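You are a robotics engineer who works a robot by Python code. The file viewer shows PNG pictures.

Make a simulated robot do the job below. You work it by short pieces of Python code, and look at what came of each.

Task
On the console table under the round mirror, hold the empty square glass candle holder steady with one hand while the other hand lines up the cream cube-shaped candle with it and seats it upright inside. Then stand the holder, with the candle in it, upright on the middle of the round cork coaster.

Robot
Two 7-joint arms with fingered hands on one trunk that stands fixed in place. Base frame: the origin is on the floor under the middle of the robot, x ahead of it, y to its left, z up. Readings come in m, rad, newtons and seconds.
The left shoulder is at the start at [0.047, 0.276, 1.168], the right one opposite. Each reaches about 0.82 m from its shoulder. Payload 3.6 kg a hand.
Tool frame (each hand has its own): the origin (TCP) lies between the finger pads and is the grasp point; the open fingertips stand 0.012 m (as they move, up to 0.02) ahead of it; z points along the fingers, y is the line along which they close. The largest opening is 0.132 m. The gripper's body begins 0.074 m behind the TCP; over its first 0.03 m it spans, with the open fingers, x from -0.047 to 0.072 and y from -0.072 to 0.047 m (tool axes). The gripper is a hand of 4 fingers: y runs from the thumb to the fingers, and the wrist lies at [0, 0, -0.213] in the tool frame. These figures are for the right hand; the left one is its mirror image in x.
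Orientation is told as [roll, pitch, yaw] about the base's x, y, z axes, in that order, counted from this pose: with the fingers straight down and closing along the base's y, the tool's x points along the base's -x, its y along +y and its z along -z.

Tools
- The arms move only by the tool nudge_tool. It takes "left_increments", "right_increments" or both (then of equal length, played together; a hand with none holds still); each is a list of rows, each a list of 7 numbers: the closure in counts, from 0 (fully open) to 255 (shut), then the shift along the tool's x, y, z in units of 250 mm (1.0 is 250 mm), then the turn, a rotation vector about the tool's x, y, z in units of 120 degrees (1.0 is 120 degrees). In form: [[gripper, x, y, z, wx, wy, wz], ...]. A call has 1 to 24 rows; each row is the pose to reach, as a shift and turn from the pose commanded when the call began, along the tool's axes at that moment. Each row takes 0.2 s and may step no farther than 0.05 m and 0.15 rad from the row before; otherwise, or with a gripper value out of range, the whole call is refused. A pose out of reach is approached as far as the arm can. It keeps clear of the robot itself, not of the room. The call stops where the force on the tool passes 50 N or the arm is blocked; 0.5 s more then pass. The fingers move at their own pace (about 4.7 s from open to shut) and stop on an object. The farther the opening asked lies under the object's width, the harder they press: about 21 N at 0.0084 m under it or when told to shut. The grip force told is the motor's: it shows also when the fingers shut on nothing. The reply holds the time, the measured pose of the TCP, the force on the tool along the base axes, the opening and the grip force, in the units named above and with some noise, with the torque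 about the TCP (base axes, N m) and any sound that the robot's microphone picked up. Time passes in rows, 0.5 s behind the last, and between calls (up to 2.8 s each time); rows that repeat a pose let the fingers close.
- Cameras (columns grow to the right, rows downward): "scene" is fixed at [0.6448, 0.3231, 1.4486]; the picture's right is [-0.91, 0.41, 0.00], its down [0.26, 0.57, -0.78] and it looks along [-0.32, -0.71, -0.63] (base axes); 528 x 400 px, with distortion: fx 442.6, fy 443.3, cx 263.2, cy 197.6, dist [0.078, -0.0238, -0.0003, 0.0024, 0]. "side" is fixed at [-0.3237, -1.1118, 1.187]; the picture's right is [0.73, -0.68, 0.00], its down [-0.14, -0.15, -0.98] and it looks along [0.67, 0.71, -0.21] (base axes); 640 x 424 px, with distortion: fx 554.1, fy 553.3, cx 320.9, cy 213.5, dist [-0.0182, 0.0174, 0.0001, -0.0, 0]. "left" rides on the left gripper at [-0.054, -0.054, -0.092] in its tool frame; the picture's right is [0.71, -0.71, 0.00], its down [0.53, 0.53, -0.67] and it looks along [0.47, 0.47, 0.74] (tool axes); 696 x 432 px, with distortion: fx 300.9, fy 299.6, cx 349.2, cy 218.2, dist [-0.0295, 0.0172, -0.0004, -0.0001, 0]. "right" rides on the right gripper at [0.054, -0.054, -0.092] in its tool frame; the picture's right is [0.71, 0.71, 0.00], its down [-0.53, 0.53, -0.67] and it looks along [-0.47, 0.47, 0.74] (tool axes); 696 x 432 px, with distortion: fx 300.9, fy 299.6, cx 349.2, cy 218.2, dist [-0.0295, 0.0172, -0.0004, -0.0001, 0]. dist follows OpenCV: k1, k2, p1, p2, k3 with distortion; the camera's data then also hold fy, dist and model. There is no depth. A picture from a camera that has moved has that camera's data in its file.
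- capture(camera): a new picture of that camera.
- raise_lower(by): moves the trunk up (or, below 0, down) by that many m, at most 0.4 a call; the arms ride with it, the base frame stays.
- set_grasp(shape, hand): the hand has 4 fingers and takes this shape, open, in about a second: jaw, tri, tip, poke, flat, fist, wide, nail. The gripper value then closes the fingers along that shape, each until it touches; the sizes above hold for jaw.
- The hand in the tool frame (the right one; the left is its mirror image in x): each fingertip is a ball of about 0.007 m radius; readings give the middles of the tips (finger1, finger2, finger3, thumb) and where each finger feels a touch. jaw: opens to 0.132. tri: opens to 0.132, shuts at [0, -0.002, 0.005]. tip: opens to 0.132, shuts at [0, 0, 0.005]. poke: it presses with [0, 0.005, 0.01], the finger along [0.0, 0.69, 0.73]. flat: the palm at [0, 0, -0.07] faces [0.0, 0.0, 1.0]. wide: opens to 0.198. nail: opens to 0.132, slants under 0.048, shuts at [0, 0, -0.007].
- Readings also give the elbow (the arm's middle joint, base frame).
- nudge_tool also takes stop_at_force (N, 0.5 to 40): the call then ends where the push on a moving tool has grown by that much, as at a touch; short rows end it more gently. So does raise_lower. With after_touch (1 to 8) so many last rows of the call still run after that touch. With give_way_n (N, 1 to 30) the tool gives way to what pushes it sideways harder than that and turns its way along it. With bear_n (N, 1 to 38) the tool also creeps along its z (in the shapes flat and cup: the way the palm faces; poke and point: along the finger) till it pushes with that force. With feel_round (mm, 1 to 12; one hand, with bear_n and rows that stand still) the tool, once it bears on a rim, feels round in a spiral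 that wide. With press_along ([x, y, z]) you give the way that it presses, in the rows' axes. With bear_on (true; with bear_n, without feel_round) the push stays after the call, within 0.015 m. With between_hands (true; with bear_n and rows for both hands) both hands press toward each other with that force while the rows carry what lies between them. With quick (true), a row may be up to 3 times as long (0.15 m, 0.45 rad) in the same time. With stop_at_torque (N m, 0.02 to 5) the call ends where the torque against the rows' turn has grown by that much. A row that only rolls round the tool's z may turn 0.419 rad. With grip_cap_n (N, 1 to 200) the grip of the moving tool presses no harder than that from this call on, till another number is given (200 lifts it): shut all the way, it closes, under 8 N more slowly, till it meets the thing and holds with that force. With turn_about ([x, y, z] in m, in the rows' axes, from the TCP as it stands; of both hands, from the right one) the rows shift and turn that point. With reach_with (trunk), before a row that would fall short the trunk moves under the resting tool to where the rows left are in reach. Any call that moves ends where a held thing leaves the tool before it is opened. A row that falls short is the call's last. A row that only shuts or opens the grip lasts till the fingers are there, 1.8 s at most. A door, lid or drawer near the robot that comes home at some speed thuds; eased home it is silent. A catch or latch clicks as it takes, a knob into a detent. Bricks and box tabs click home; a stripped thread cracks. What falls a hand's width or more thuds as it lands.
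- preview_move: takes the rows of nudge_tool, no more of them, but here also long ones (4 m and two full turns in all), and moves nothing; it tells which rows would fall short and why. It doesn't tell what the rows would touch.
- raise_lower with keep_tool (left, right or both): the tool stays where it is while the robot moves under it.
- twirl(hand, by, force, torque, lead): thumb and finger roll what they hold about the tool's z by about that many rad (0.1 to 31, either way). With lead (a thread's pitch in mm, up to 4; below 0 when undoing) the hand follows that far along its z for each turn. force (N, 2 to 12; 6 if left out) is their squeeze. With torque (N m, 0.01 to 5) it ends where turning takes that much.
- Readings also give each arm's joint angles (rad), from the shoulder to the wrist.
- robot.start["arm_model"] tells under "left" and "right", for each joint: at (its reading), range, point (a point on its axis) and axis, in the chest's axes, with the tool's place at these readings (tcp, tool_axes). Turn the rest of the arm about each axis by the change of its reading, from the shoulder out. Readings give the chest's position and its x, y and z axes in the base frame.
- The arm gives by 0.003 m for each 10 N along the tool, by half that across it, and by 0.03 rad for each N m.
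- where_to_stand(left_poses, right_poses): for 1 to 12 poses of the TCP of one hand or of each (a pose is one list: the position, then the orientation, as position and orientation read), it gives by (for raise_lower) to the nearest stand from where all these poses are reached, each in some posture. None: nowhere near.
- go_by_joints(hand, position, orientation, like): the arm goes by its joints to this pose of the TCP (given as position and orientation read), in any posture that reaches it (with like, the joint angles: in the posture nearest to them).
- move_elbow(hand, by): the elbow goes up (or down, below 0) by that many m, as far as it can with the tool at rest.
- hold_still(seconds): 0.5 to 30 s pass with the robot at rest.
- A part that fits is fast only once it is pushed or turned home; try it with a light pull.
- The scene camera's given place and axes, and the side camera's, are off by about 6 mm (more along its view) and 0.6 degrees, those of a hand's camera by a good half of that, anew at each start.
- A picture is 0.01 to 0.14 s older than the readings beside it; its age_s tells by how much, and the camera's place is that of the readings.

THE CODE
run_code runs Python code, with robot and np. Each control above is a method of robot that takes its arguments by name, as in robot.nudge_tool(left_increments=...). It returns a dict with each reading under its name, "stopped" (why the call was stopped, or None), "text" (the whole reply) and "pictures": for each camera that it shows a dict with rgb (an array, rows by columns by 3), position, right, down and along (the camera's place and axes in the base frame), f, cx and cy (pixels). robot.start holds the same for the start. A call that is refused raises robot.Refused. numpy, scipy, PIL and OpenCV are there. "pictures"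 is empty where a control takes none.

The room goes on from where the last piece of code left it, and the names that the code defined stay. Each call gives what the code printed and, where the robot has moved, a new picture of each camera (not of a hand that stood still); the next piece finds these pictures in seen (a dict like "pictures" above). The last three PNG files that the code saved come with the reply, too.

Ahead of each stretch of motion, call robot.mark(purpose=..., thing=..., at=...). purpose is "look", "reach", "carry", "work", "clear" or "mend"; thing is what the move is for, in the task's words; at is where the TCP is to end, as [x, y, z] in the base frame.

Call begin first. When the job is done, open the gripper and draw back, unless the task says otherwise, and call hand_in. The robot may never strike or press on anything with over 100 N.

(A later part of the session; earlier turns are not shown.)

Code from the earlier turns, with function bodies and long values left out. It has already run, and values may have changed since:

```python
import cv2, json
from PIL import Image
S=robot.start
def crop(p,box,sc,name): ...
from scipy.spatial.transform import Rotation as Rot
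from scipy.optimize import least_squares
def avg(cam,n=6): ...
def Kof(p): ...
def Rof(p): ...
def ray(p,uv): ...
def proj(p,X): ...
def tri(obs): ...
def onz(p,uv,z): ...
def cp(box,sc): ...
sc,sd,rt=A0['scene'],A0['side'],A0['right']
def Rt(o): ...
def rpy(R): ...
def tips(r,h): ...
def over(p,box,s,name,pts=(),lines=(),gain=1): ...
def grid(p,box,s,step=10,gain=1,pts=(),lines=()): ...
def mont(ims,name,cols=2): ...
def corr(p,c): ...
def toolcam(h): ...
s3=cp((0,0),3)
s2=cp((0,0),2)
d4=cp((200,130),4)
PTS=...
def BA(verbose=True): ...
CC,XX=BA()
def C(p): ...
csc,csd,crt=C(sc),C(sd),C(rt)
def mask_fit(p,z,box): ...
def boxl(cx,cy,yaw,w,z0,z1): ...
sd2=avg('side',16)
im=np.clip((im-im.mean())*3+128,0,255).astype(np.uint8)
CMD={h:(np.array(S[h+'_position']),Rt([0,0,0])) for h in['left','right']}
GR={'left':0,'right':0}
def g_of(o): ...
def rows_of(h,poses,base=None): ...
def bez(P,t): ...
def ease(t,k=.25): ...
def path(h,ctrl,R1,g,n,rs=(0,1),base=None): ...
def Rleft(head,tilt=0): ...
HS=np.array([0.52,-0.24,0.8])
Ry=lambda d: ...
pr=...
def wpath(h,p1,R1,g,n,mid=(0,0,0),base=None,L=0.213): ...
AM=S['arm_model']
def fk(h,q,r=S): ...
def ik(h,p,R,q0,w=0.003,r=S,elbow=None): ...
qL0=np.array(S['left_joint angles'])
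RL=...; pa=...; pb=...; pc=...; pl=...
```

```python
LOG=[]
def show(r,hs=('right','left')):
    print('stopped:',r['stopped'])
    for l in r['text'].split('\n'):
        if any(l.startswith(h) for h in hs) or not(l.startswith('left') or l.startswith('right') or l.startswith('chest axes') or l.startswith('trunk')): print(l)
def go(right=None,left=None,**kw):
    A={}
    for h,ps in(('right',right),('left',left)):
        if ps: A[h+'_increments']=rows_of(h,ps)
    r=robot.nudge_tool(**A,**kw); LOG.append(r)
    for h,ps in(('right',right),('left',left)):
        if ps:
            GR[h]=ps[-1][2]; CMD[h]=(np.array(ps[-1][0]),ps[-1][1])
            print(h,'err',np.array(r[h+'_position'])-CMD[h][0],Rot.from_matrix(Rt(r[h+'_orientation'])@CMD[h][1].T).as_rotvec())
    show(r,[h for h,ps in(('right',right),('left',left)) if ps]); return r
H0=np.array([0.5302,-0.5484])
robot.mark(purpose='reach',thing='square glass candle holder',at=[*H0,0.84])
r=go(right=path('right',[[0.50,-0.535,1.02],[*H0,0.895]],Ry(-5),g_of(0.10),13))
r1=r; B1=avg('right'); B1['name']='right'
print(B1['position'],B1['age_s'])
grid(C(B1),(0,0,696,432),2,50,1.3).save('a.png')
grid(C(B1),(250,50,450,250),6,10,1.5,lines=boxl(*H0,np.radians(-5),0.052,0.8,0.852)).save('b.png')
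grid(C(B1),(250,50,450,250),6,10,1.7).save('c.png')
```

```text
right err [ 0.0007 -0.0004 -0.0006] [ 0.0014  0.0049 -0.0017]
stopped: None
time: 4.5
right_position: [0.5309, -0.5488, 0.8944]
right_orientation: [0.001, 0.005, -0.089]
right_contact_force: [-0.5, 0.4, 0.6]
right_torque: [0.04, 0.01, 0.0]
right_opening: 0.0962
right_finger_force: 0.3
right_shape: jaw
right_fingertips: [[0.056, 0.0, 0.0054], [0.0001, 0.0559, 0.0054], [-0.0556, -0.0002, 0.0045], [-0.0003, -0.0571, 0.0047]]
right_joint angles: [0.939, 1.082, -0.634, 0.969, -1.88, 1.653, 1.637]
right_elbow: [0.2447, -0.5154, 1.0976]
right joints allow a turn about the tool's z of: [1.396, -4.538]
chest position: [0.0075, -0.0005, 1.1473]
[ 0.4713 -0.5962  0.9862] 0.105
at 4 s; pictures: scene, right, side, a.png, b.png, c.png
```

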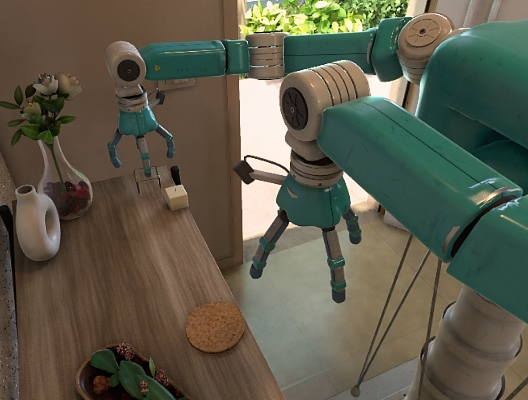

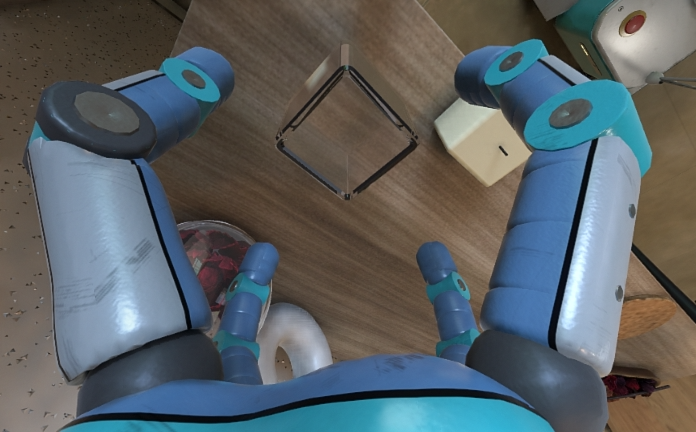

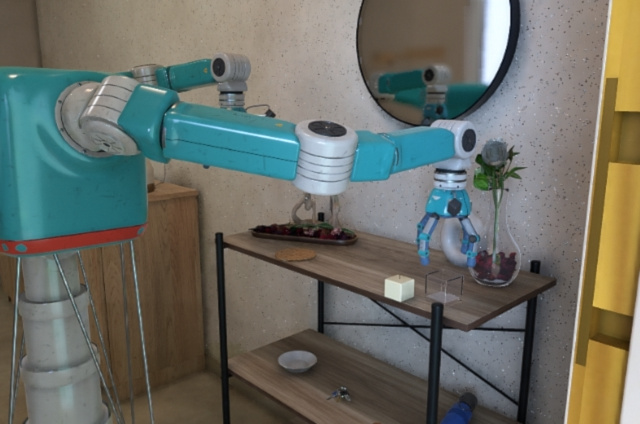

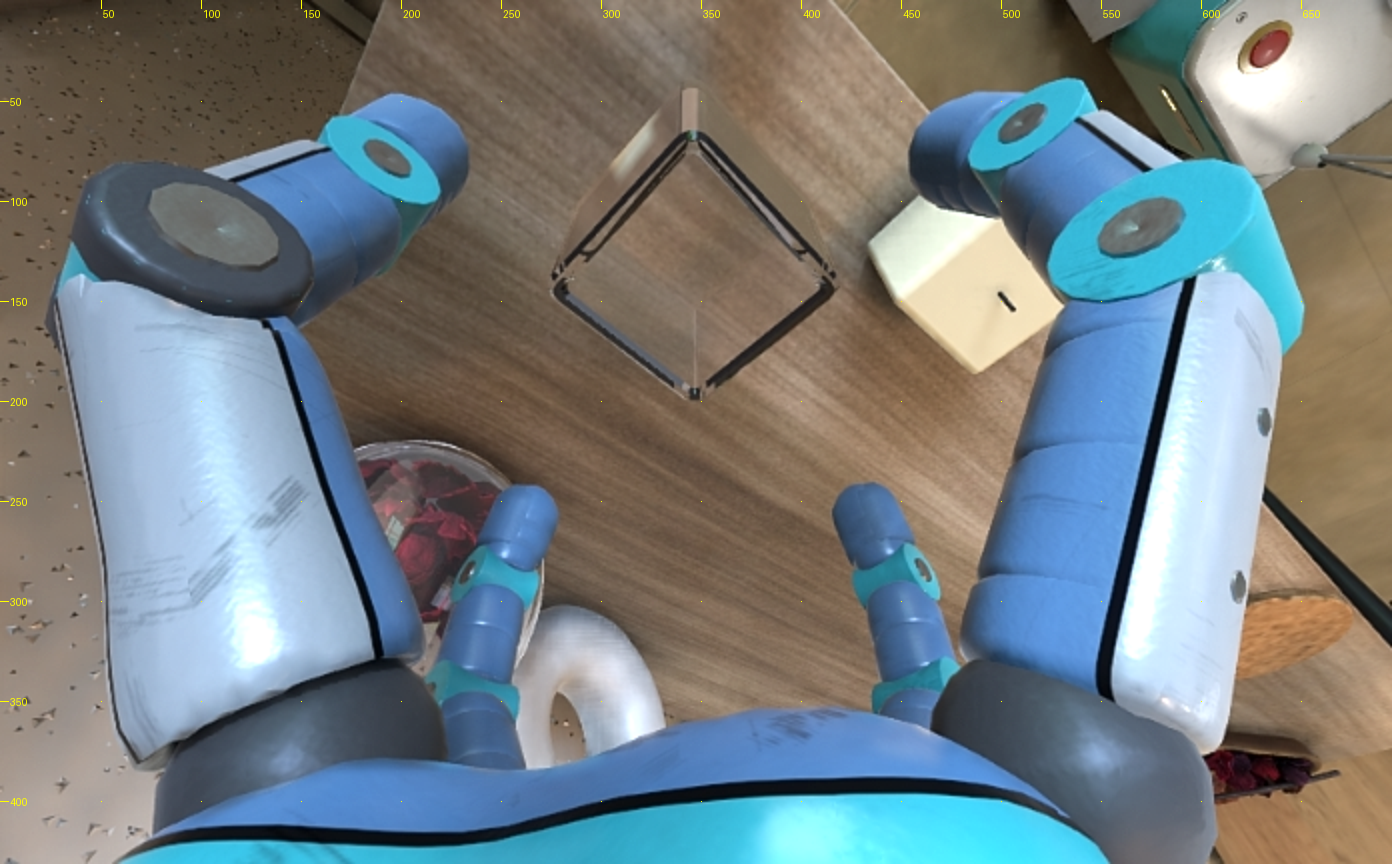

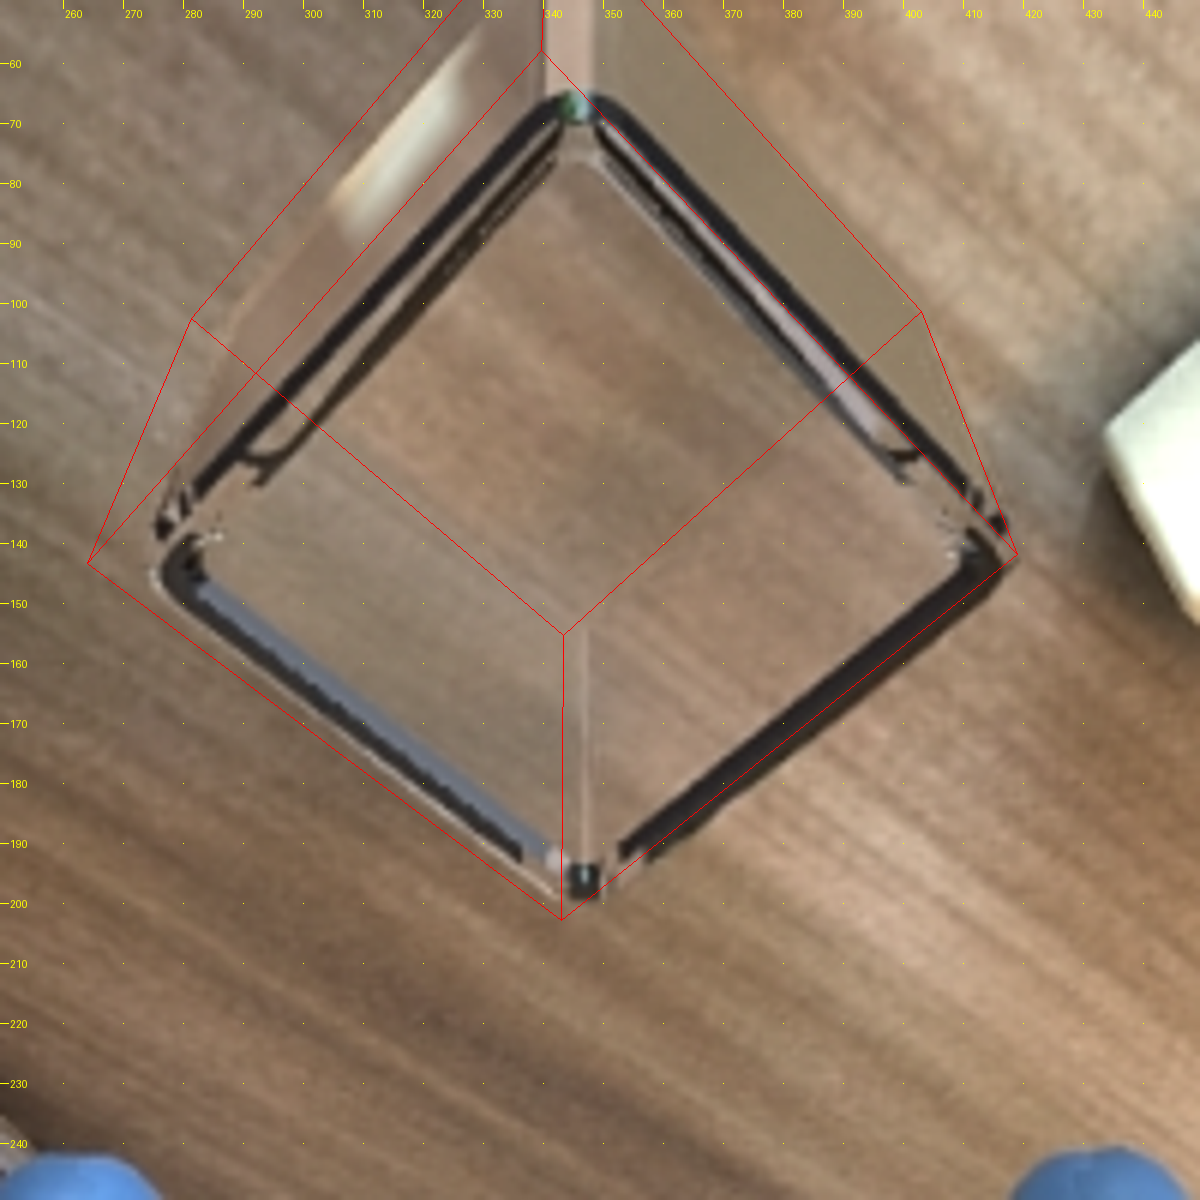

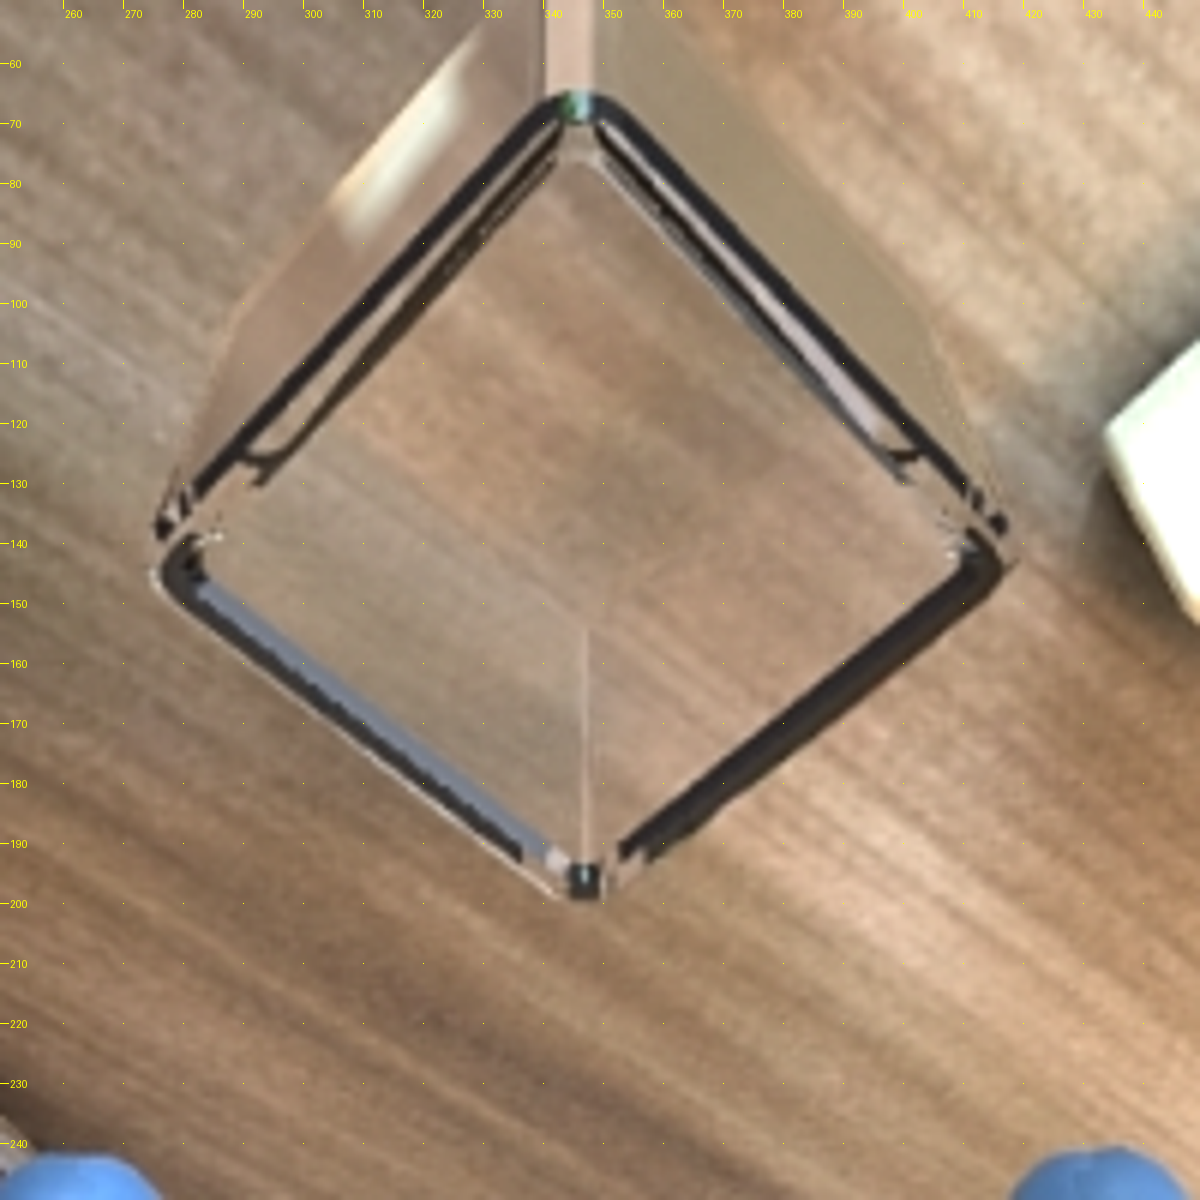

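```python
def fitsq(p,edges,z,x0):
    # edges: list of pixel lists, one per side
    W=[np.array([onz(p,uv,z)[:2] for uv in e]) for e in edges]
    def f(x):
        out=[]
        for w in W:
            l=(w-x[:2])@np.array([[np.cos(x[2]),-np.sin(x[2])],[np.sin(x[2]),np.cos(x[2])]]); k=np.argmax(abs(l.mean(0))); out+=list(abs(l[:,k])-x[3]/2)
        return np.array(out)
    s=least_squares(f,x0,x_scale=.01); return np.r_[s.x[:2],np.degrees(s.x[2]),s.x[3]],abs(s.fun).max().round(5)
E1=[[(335.5,67.8),(287,123.5)],[(354,67.5),(411,130)],[(278,150.5),(341,198.5)],[(415,148),(358,193)]]
PTS['wick'].append((B1,(499.3,146.3))); PTS['estop'].append((B1,s2(1269,47))); PTS['c4'].append((B1,s2(976,375))); PTS['c1b'].append((B1,s2(867,245))); PTS['c1'].append((B1,s2(903,298)))
PTS['h1'].append((B1,(345.3,64)));PTS['h2'].append((B1,(418,141)));PTS['h3'].append((B1,(346.8,199.5)));PTS['h4'].append((B1,(274.5,143)))
CC,XX=BA()
for z in(0.850,0.852,0.854): print(z,fitsq(C(B1),E1,z,[*H0,-.087,.052]))
grid(C(B1),(420,80,550,200),8,10,1.2,lines=boxl(*XX['wick'][:2],0,0.04,0.8,0.836)).save('a.png')
```

```text
right th [0.2 0.7];right f1 [ 0.9 -0. ];right f3 [-0.4 -0.6];right f2 [-0.7 -0.5];left f1 [-0.1 -1. ];left th [-0.3  0.4];left f2 [-0.1  0.4];left f3 [0.6 0.1];scene [-0.1 -0.4];scene [0.  0.1];scene [-0.1  1.1];scene [ 0.6 -0.8];scene [-0.6 -0.7];side [-0.5 -0.2];side [-0.3  0. ];side [-0.1  0. ];side [-0.2  0. ];side [ 0.6 -0.2];side [ 0.2 -0.2];side [-0.1 -0. ];
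 wick [ 0.4841 -0.4766  0.8374] [array([ 0.2, -0.1]), array([0. , 0.1]), array([ 0. , -0.1]), array([-0. ,  0.1])]
 c1 [ 0.5037 -0.486   0.8229] [array([-15.6,  11.7]), array([8.5, 1.1]), array([-1.1, 23.4]), array([ 1. , -0.2])]
 c2 [ 0.4643 -0.4567  0.837 ] [array([-0.6, -0.2]), array([ 0.3, -0.2]), array([ 0.5, -0.2])]
 c3 [ 0.5035 -0.4565  0.837 ] [array([-0.3, -0.1]), array([-0.4,  0.1]), array([-0.1, -0. ])]
 c4 [ 0.5008 -0.4727  0.8534] [array([ 3., -0.]), array([-10.6, -10.2]), array([-0.3, -0.1])]
 c2b [ 0.4637 -0.4561  0.803 ] [array([-0.1,  0.6]), array([-0.2, -0.5]), array([-0.1, -0.3])]
 c1b [ 0.5063 -0.4852  0.7804] [array([8.6, 3. ]), array([-0.3, 23.2]), array([ 0.4, -0.1])]
 h1 [ 0.5024 -0.5689  0.8524] [array([0.1, 0.1]), array([-0.2, -0.1]), array([-0.1, -0. ])]
 h2 [ 0.5067 -0.5207  0.8519] [array([-0. , -0.1]), array([-0. ,  0.1]), array([0., 0.])]
 h3 [ 0.5555 -0.5246  0.8521] [array([0.7, 0.1]), array([-0.4, -0. ]), array([-0.2,  0.1])]
 h4 [ 0.5504 -0.5729  0.8526] [array([0.5, 0.2]), array([-0.4, -0. ]), array([-0.2,  0. ])]
 estop [ 0.1759 -0.053   0.2517] [array([ 0.6, -0.3]), array([1.2, 0.2]), array([-0.3,  0.6])]
 dot [ 0.1827 -0.0989  0.2449] [array([0.6, 0. ]), array([-0.1, -0.4])]
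 anc1 [0.1864 0.1015 0.2629] [array([-0.1, -0. ]), array([0. , 0.1])]
 anc2 [ 0.1254 -0.1631  0.2449] [array([ 0. , -0.1]), array([-0.3, -0. ]), array([-0. , -0.2])]
 postFL [0.4575 0.105  0.8236] [array([0. , 0.1]), array([0.2, 0.1])]
 postFR [ 0.4555 -0.5843  0.8254] [array([0.1, 0. ]), array([ 0., -0.])]
 coaster [ 0.5192 -0.1312  0.8044] [array([-0.2, -0.2]), array([0.1, 0.4]), array([0.4, 0.2])]
 bowl [ 0.6124 -0.0266  0.456 ] [array([ 0.1, -0. ]), array([ 0.2, -0. ])]
 cornerFR [ 0.4655 -0.6407  0.7998] [array([-0.1, -0.1]), array([-0.1,  0.1])]
 postBL [0.8301 0.1081 0.823 ] [array([ 0.3, -0.1]), array([ 0.3, -0.1])]
 vase [ 0.755  -0.4419  0.9496] [array([0.1, 0.1]), array([ 0.1, -0.1])]
 [[-0.0041  0.0026  0.0144 -0.0116 -0.0179  0.0008]
 [-0.001  -0.0014  0.005   0.0091 -0.0045  0.001 ]
 [ 0.0009  0.0032  0.0083  0.002  -0.0028 -0.0072]
 [ 0.0018 -0.0027  0.0033  0.0013 -0.0045 -0.0056]] [ 0.0077  0.0689  0.0069 -0.0121]
0.85 (array([ 0.5299, -0.5461, -5.1837,  0.0525]), np.float64(0.0003))
0.852 (array([ 0.5291, -0.5468, -5.1837,  0.0518]), np.float64(0.0003))
0.854 (array([ 0.5283, -0.5475, -5.1837,  0.051 ]), np.float64(0.00029))
at 4 s; pictures: a.png
```

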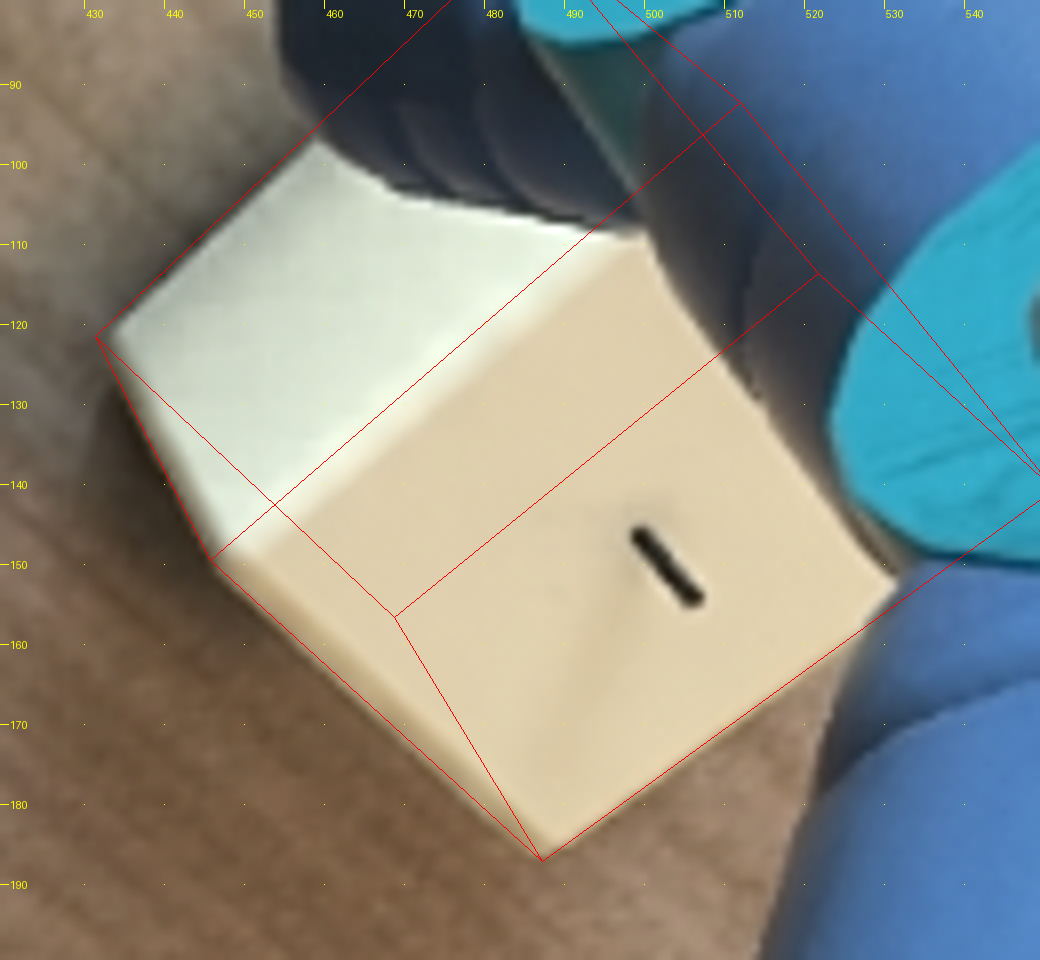

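```python
PTS['c4'].pop();PTS['c1b'].pop();PTS['c1'].pop()
PTS['c3'].append((B1,(487.3,186.8)));PTS['c4'].append((B1,(446.7,149.5)))
CC,XX=BA(False); print(CC,{k:XX[k] for k in['wick','c3','c4','h1','h3','coaster']})
f,_=fitsq(C(B1),E1,0.852,[*H0,-.087,.052]); print(f); H0=f[:2]
robot.mark(purpose='reach',thing='square glass candle holder',at=[*H0,0.838])
ps=path('right',[[*H0,0.87],[*H0,0.838]],Ry(-5.1),g_of(0.07),6)
ps+=[(ps[-1][0],ps[-1][1],g_of(0.040))]*2
r2=go(right=ps,grip_cap_n=10)
B2=avg('right');B2['name']='right'
grid(C(B2),(200,100,500,340),5,10,1.5,lines=boxl(*H0,np.radians(-5.1),0.052,0.8,0.852)).save('a.png')
```

```text
{'scene': array([-0.0046,  0.003 ,  0.0142, -0.0122, -0.0185,  0.0019]), 'side': array([-0.0008, -0.0016,  0.0054,  0.0093, -0.0042,  0.0003]), 'right': array([ 0.0008,  0.0033,  0.0083,  0.0007, -0.0034, -0.0083]), 'left': array([ 0.0017, -0.0028,  0.0034,  0.0021, -0.0052, -0.0061])} {'wick': array([ 0.484 , -0.4765,  0.8373]), 'c3': array([ 0.5038, -0.4568,  0.8361]), 'c4': array([ 0.5034, -0.4971,  0.8375]), 'h1': array([ 0.5024, -0.5688,  0.8523]), 'h3': array([ 0.5554, -0.5245,  0.852 ]), 'coaster': array([ 0.5189, -0.1313,  0.8042])}
[ 0.529  -0.5468 -5.2242  0.0517]
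right err [-0.0004  0.0002 -0.0013] [0.0014 0.0049 0.    ]
stopped: None
time: 7.1
right_position: [0.5286, -0.5466, 0.8367]
right_orientation: [0.001, 0.005, -0.089]
right_contact_force: [-0.3, 0.5, 0.3]
right_mean force: [-0.08, 0.01, -0.14]
right_torque: [0.03, -0.01, -0.01]
right_opening: 0.0503
right_finger_force: 10.0
right_shape: jaw
right_fingertips: [[0.0303, 0.0, 0.0046], [0.0, 0.0305, 0.0047], [-0.0319, -0.0002, 0.0048], [0.0001, -0.0313, 0.0053]]
right_touch: [[0.0254, -0.0002, 0.0043], [0.0003, 0.026, 0.0048], [-0.0267, 0.0004, 0.0051], [-0.0004, -0.027, 0.0049]]
right_joint angles: [0.876, 1.025, -0.658, 0.915, -1.901, 1.543, 1.614]
right_elbow: [0.2431, -0.5076, 1.0718]
right joints allow a turn about the tool's z of: [1.396, -4.538]
chest position: [0.0076, -0.0006, 1.1473]
at 7 s; pictures: scene, right, side, a.png
```

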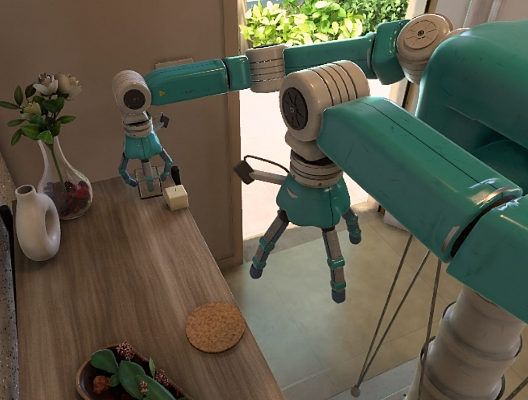

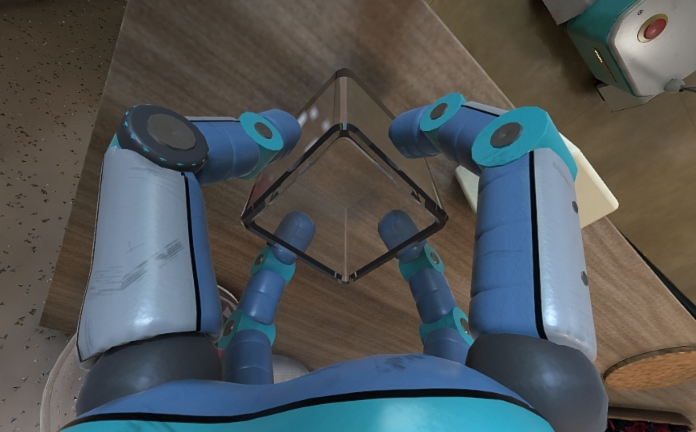

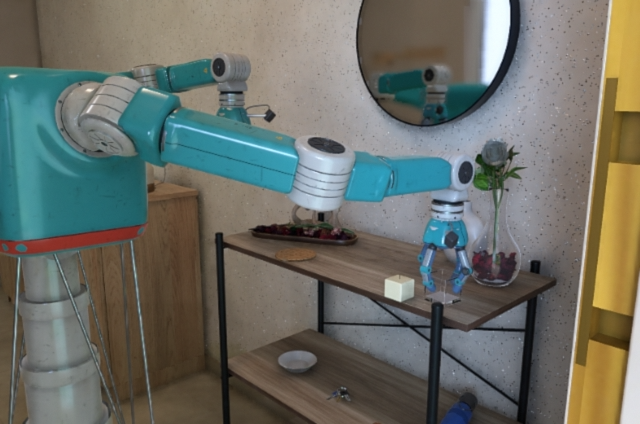

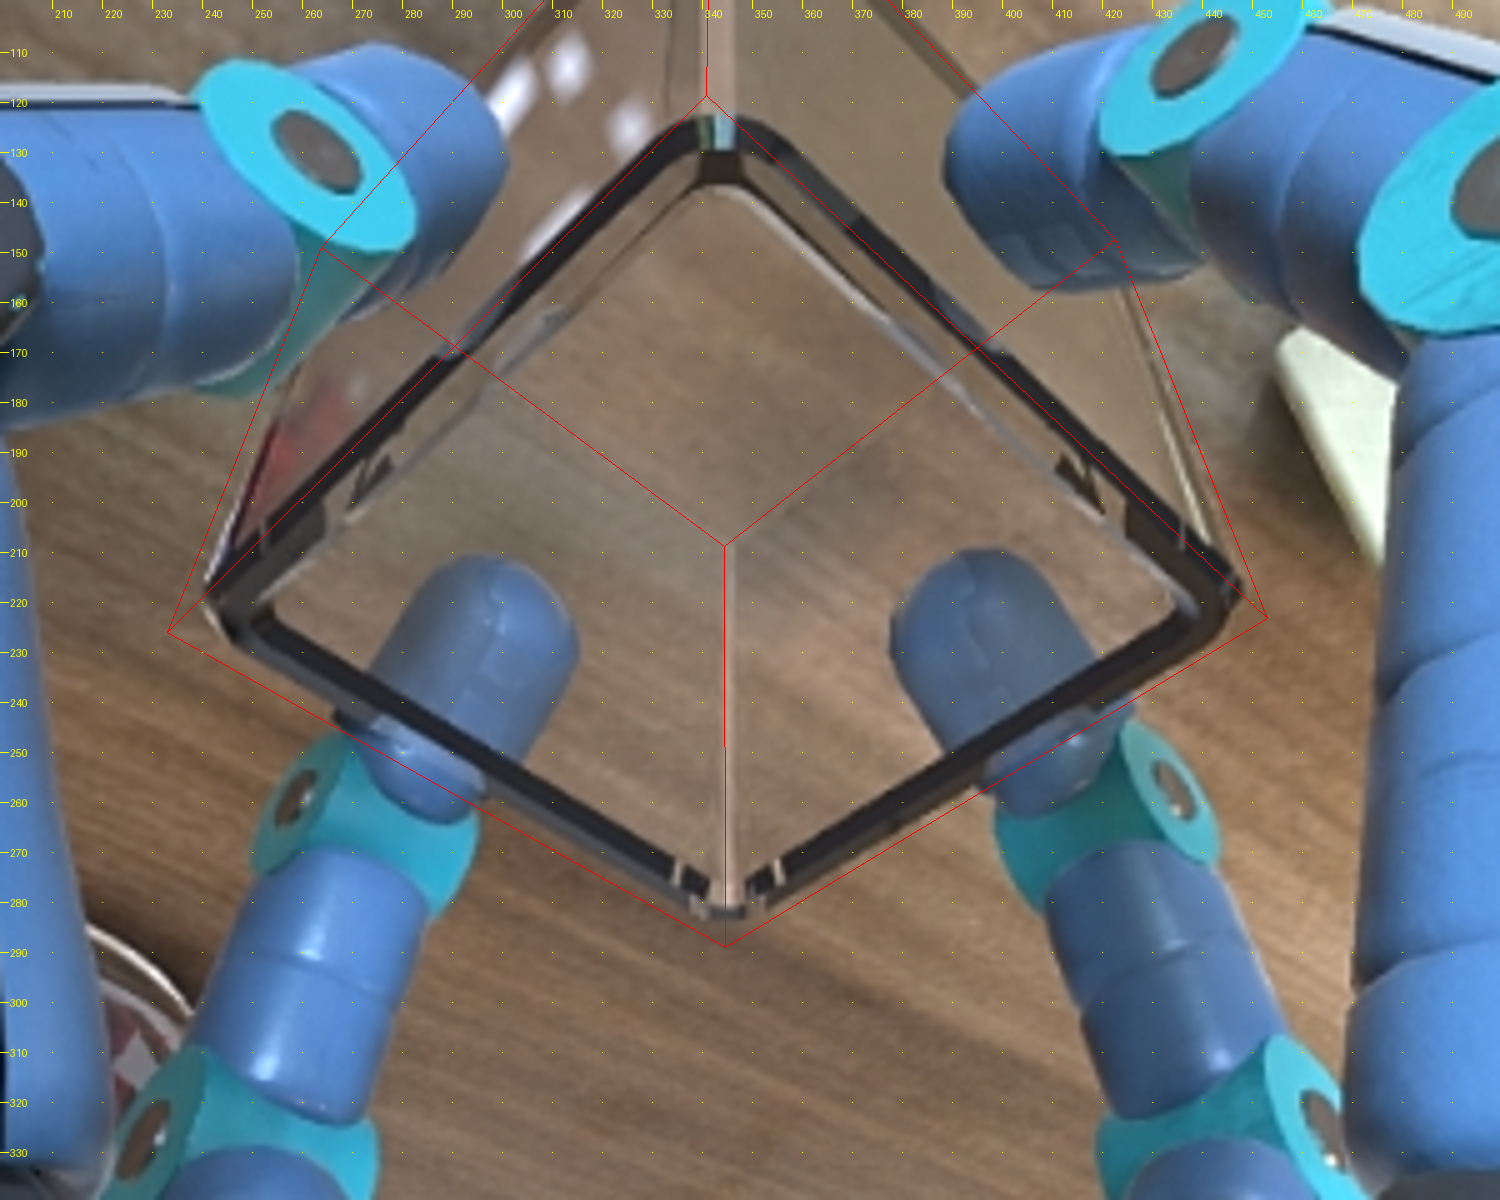

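```python
HS=np.array([0.525,-0.235]); CO=XX['coaster'][:2]
for hd,hd2 in((-65,-55),(-65,-50),(-62,-52),(-60,-50),(-68,-55)):
    RL=Rleft(np.radians(hd)); RL2=Rleft(np.radians(hd2)); pl=np.r_[HS,0.866]-RL[:,2]*0.005
    pre=pl-RL[:,2]*0.06+[0,0,0.01]
    q1,e=ik('left',pre,RL,np.array([1.27,0.16,-1.75,1.19,-1.32,-0.58,-2.7]),elbow=1.02)
    pa=[fk('left',qL0+(q1-qL0)*ease(i/14))[:2]+(40,) for i in range(1,15)]
    pb=path('left',[pl],RL,40,3,base=pa[-1][:2]); pc=path('left',[np.r_[CO,0.87]-RL2[:,2]*0.005],RL2,40,3,base=pb[-1][:2])
    pd=path('left',[pc[-1][0]-RL2[:,2]*0.03+[0,0,.09]],RL2,40,3,base=pc[-1][:2])
    print(hd,hd2,q1.round(2),round(e,4),(pc[-1][0]-RL2[:,2]*.213),robot.preview_move(left_increments=rows_of('left',pa+pb+pc+pd))['text'].split('\n')[0])
ps=path('right',[[*H0,0.95],[0.535,-0.56,0.95],[0.545,-0.235,0.91],[*HS,0.90],[*HS,0.843]],Ry(25),GR['right'],16,rs=(0.2,0.9))
for p,R,g in ps: print(p,np.degrees(rpy(R)[2]).round(1))
print(robot.preview_move(right_increments=rows_of('right',ps))['text'])
E2o=[[(333,126.5),(248,209)],[(354.5,126.3),(443.5,211.5)],[(247,230.5),(338,282)],[(442,227),(352,281.5)]]
E2i=[[(337,140),(257,217)],[(349,139.5),(431,217)],[(257,222.5),(333,270.5)],[(431,223),(357,270)]]
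for z in(.850,.852,.854): print(fitsq(C(B2),E2o,z,[*H0,-.087,.052]),fitsq(C(B2),E2i,z,[*H0,-.087,.052]))
```

```text
-65 -55 [ 1.19  0.19 -1.68  1.2  -1.44 -0.54 -2.73] 0.0 [0.3939 0.0473 0.87  ] every row is in reach
-65 -50 [ 1.19  0.19 -1.68  1.2  -1.44 -0.54 -2.73] 0.0 [0.3788 0.0357 0.87  ] every row is in reach
-62 -52 [ 1.19  0.19 -1.69  1.23 -1.28 -0.58 -2.88] 0.0 [0.3847 0.0405 0.87  ] every row is in reach
-60 -50 [ 1.19  0.18 -1.7   1.25 -1.18 -0.62 -2.97] 0.0 [0.3788 0.0357 0.87  ] every row is in reach
-68 -55 [ 1.19  0.2  -1.67  1.15 -1.63 -0.51 -2.55] 0.0001 [0.3939 0.0473 0.87  ] every row is in reach
[ 0.529  -0.5468  0.8423] -5.1
[ 0.5291 -0.5468  0.8553] -5.1
[ 0.5294 -0.546   0.8768] -5.1
[ 0.5306 -0.5367  0.9051] -4.7
[ 0.5325 -0.5078  0.9225] -3.0
[ 0.5339 -0.4737  0.927 ] -0.1
[ 0.5347 -0.4392  0.9267] 3.5
[ 0.5351 -0.4048  0.9239] 7.1
[ 0.5351 -0.3706  0.9196] 10.7
[ 0.5346 -0.3366  0.9137] 14.2
[ 0.5334 -0.303   0.9059] 17.8
[ 0.5314 -0.2704  0.895 ] 21.3
[ 0.5283 -0.2451  0.8791] 23.7
[ 0.5258 -0.2359  0.8602] 24.9
[ 0.525  -0.235   0.8473] 25.0
[ 0.525 -0.235  0.843] 25.0
every row is in reach
right fingertips at the last pose, as now bent (base frame): [[0.497, -0.247, 0.84], [0.511, -0.206, 0.839], [0.553, -0.221, 0.839], [0.538, -0.263, 0.839]]
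(array([ 0.5292, -0.5463, -5.4013,  0.0525]), np.float64(0.00033)) (array([ 0.5288, -0.5465, -5.8539,  0.044 ]), np.float64(0.00051))
(array([ 0.5278, -0.5475, -5.4013,  0.0511]), np.float64(0.00032)) (array([ 0.5274, -0.5476, -5.8539,  0.0429]), np.float64(0.0005))
(array([ 0.5264, -0.5486, -5.4013,  0.0497]), np.float64(0.00032)) (array([ 0.5259, -0.5488, -5.8539,  0.0417]), np.float64(0.00049))
at 7 s; pictures: scene, side
```

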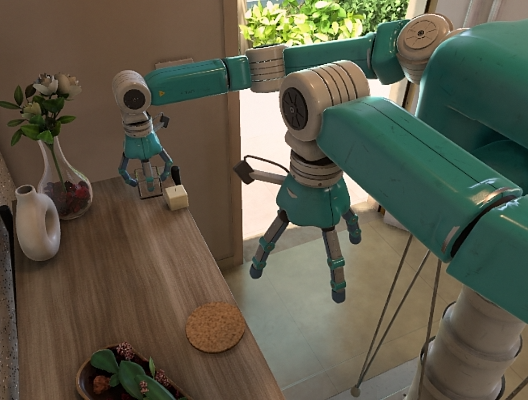

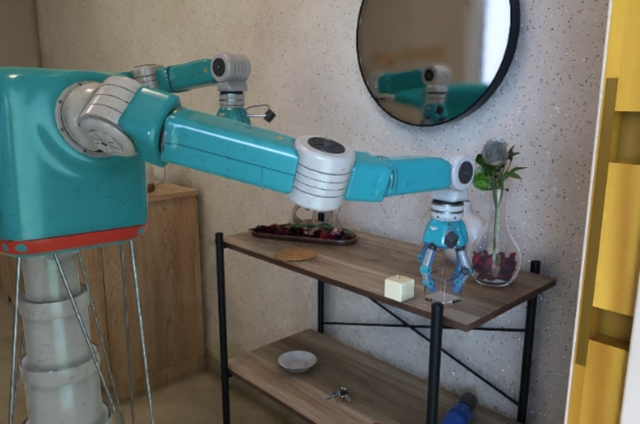

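```python
robot.mark(purpose='carry',thing='square glass candle holder',at=[*HS,0.838])
r=go(right=ps)
if r['stopped'] is None and r['right_finger_force']>5:
    r3=go(right=[(np.r_[HS,z],Ry(25),GR['right']) for z in(0.841,0.8395,0.8385,0.8375,0.8365,0.8355)],stop_at_force=2.0)
    B3=avg('right');B3['name']='right'
    grid(C(B3),(200,60,500,300),5,10,1.5,lines=boxl(*HS,np.radians(25),0.0525,0.8,0.850)).save('a.png')
```

```text
right err [-0.0011  0.0002  0.0008] [ 0.0076  0.0002 -0.0023]
stopped: None
time: 10.7
right_position: [0.5239, -0.2348, 0.8438]
right_orientation: [0.007, -0.003, 0.434]
right_contact_force: [0.4, -0.1, 0.9]
right_torque: [-0.05, -0.02, 0.0]
right_opening: 0.0504
right_finger_force: 9.6
right_shape: jaw
right_fingertips: [[0.0303, 0.0, 0.0046], [0.0, 0.0305, 0.0047], [-0.0319, -0.0002, 0.0048], [0.0001, -0.0313, 0.0053]]
right_touch: [[0.0259, -0.0004, 0.0041], [0.0007, 0.0251, 0.0047], [-0.0273, 0.0004, 0.0056], [-0.0001, -0.0269, 0.0051]]
right_joint angles: [0.997, 0.693, -0.836, 1.426, -1.99, 1.677, 1.909]
right_elbow: [0.2996, -0.4209, 1.0399]
right joints allow a turn about the tool's z of: [1.396, -4.887]
chest position: [0.0073, -0.0004, 1.147]
right err [-0.0012  0.0005  0.0083] [ 0.0068  0.002  -0.0023]
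stopped: stopped in row 2 (right hand): the force on the tool changed by as much as was asked; the commanded pose now lies on the row's line, as far along as the tool got
time: 11.7
right_position: [0.5238, -0.2345, 0.8438]
right_orientation: [0.007, -0.001, 0.434]
right_contact_force: [0.0, 0.1, -0.4]
right_torque: [0.01, -0.05, 0.01]
right_opening: 0.0504
right_finger_force: 10.7
right_shape: jaw
right_fingertips: [[0.0303, 0.0, 0.0046], [0.0, 0.0305, 0.0047], [-0.0319, -0.0002, 0.0048], [0.0001, -0.0313, 0.0053]]
right_touch: [[0.0261, -0.0002, 0.0048], [0.0004, 0.0273, 0.0046], [-0.0268, 0.0004, 0.0057], [0.0004, -0.0267, 0.0059]]
right_joint angles: [0.998, 0.693, -0.838, 1.428, -1.99, 1.677, 1.911]
right_elbow: [0.2996, -0.4209, 1.0399]
right joints allow a turn about the tool's z of: [1.396, -4.887]
chest position: [0.0075, -0.0005, 1.1469]
stopped in row 2 (right hand): the force on the tool changed by as much as was asked; the commanded pose now lies on the row's line, as far along as the tool got
at 12 s; pictures: scene, right, side, a.png
```

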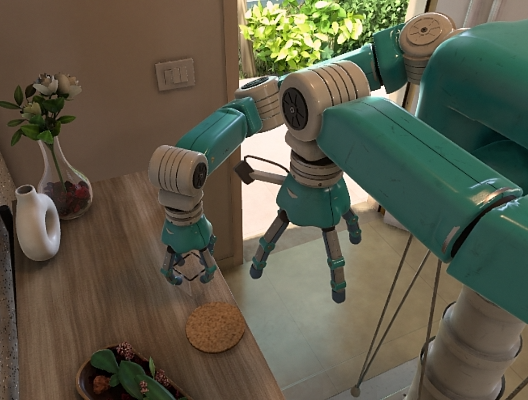

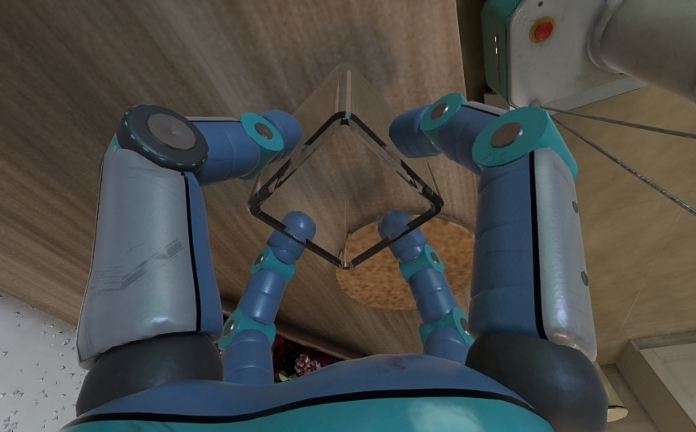

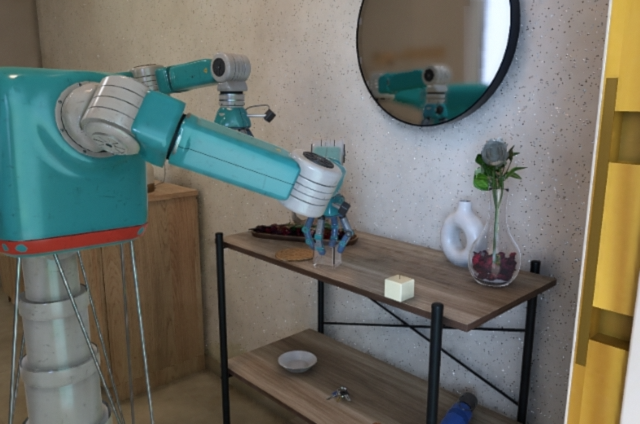

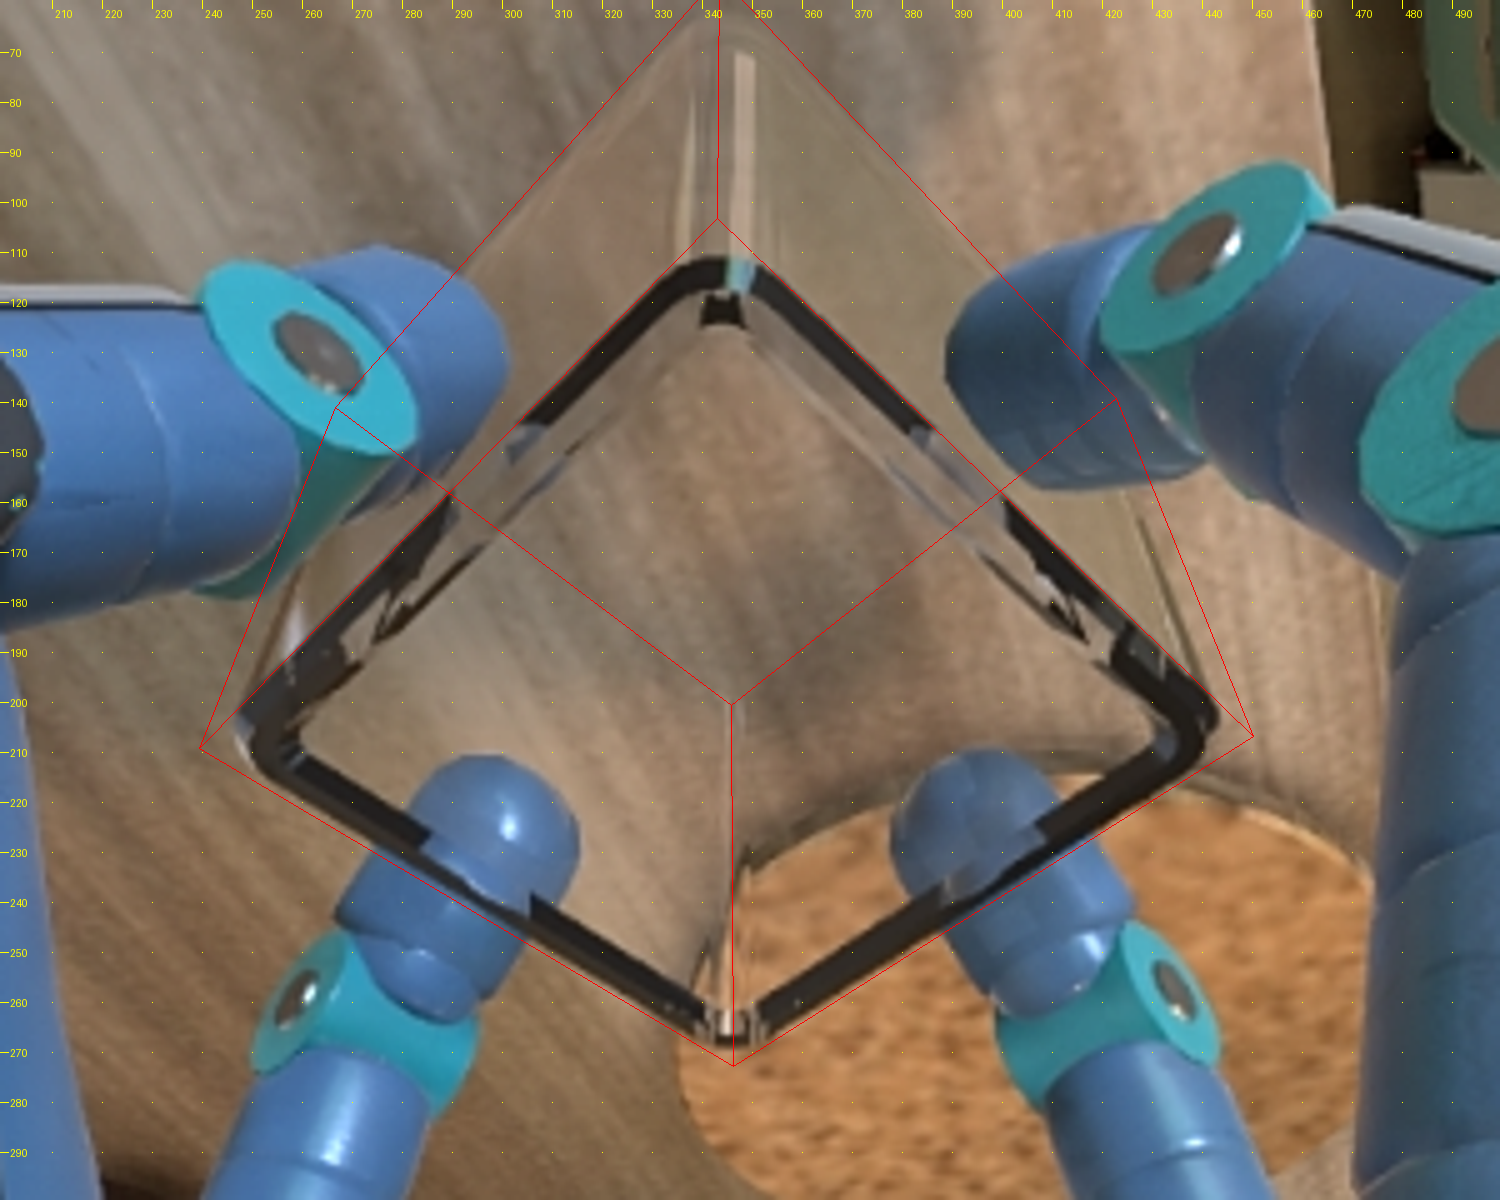

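```python
print([list(l['pictures'].keys()) for l in LOG])
ims=[]
for l in LOG[1:]:
    p=dict(l['pictures']['right']); p['name']='right'; print(l['time'],p['age_s']); ims.append(grid(C(p),(220,50,470,300),3,20,1.5))
ims.append(grid(C(B2),(220,50,470,300),3,20,1.5))
mont(ims,'a.png')
E3o=[[(332,115),(252,196)],[(352.5,113.7),(438,196.5)],[(253,214),(339,267.5)],[(437,212),(353,267)]]
for z in(.848,.850,.852): print(fitsq(C(B3),E3o,z,[*HS,.43,.052]))
s3_=avg('side',8);s3_['name']='side'
grid(C(s3_),(295,215,365,280),14,10,1.4,lines=boxl(*HS,np.radians(25),0.0525,0.8,0.850)).save('b.png')
```

```text
[[], [], [], []]
Traceback (most recent call last):
  File "code14", line 5, in <module>
    p=dict(l['pictures']['right']); p['name']='right'; print(l['time'],p['age_s']); ims.append(grid(C(p),(220,50,470,300),3,20,1.5))
           ~~~~~~~~~~~~~^^^^^^^^^
KeyError: 'right'
at 12 s; pictures: none, as the robot has not moved
```

```python
E3o=[[(332,115),(252,196)],[(352.5,113.7),(438,196.5)],[(253,214),(339,267.5)],[(437,212),(353,267)]]
for z in(.848,.850,.852): print(fitsq(C(B3),E3o,z,[*HS,.43,.052]))
def snap(c,n=6):
    p=avg(c,n);p['name']=c;return p
s3_=snap('side',8); c3_=snap('scene',8)
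grid(C(s3_),(295,215,365,280),14,10,1.4,pts=tips(r3,'right'),lines=boxl(*HS,np.radians(25),0.0525,0.8,0.850)).save('b.png')
grid(C(c3_),(155,230,235,305),12,10,1.6,pts=tips(r3,'right'),lines=boxl(*HS,np.radians(25),0.0525,0.8,0.850)).save('c.png')
mont([grid(C(B2),(220,50,470,300),3,20,1.5),grid(C(B3),(220,50,470,300),3,20,1.5)],'a.png')
```

```text
(array([ 0.5255, -0.234 , 24.7978,  0.0526]), np.float64(0.00043))
(array([ 0.5249, -0.2356, 24.7978,  0.0514]), np.float64(0.00042))
(array([ 0.5243, -0.2371, 24.7978,  0.0501]), np.float64(0.00041))
at 12 s; pictures: b.png, c.png, a.png
```

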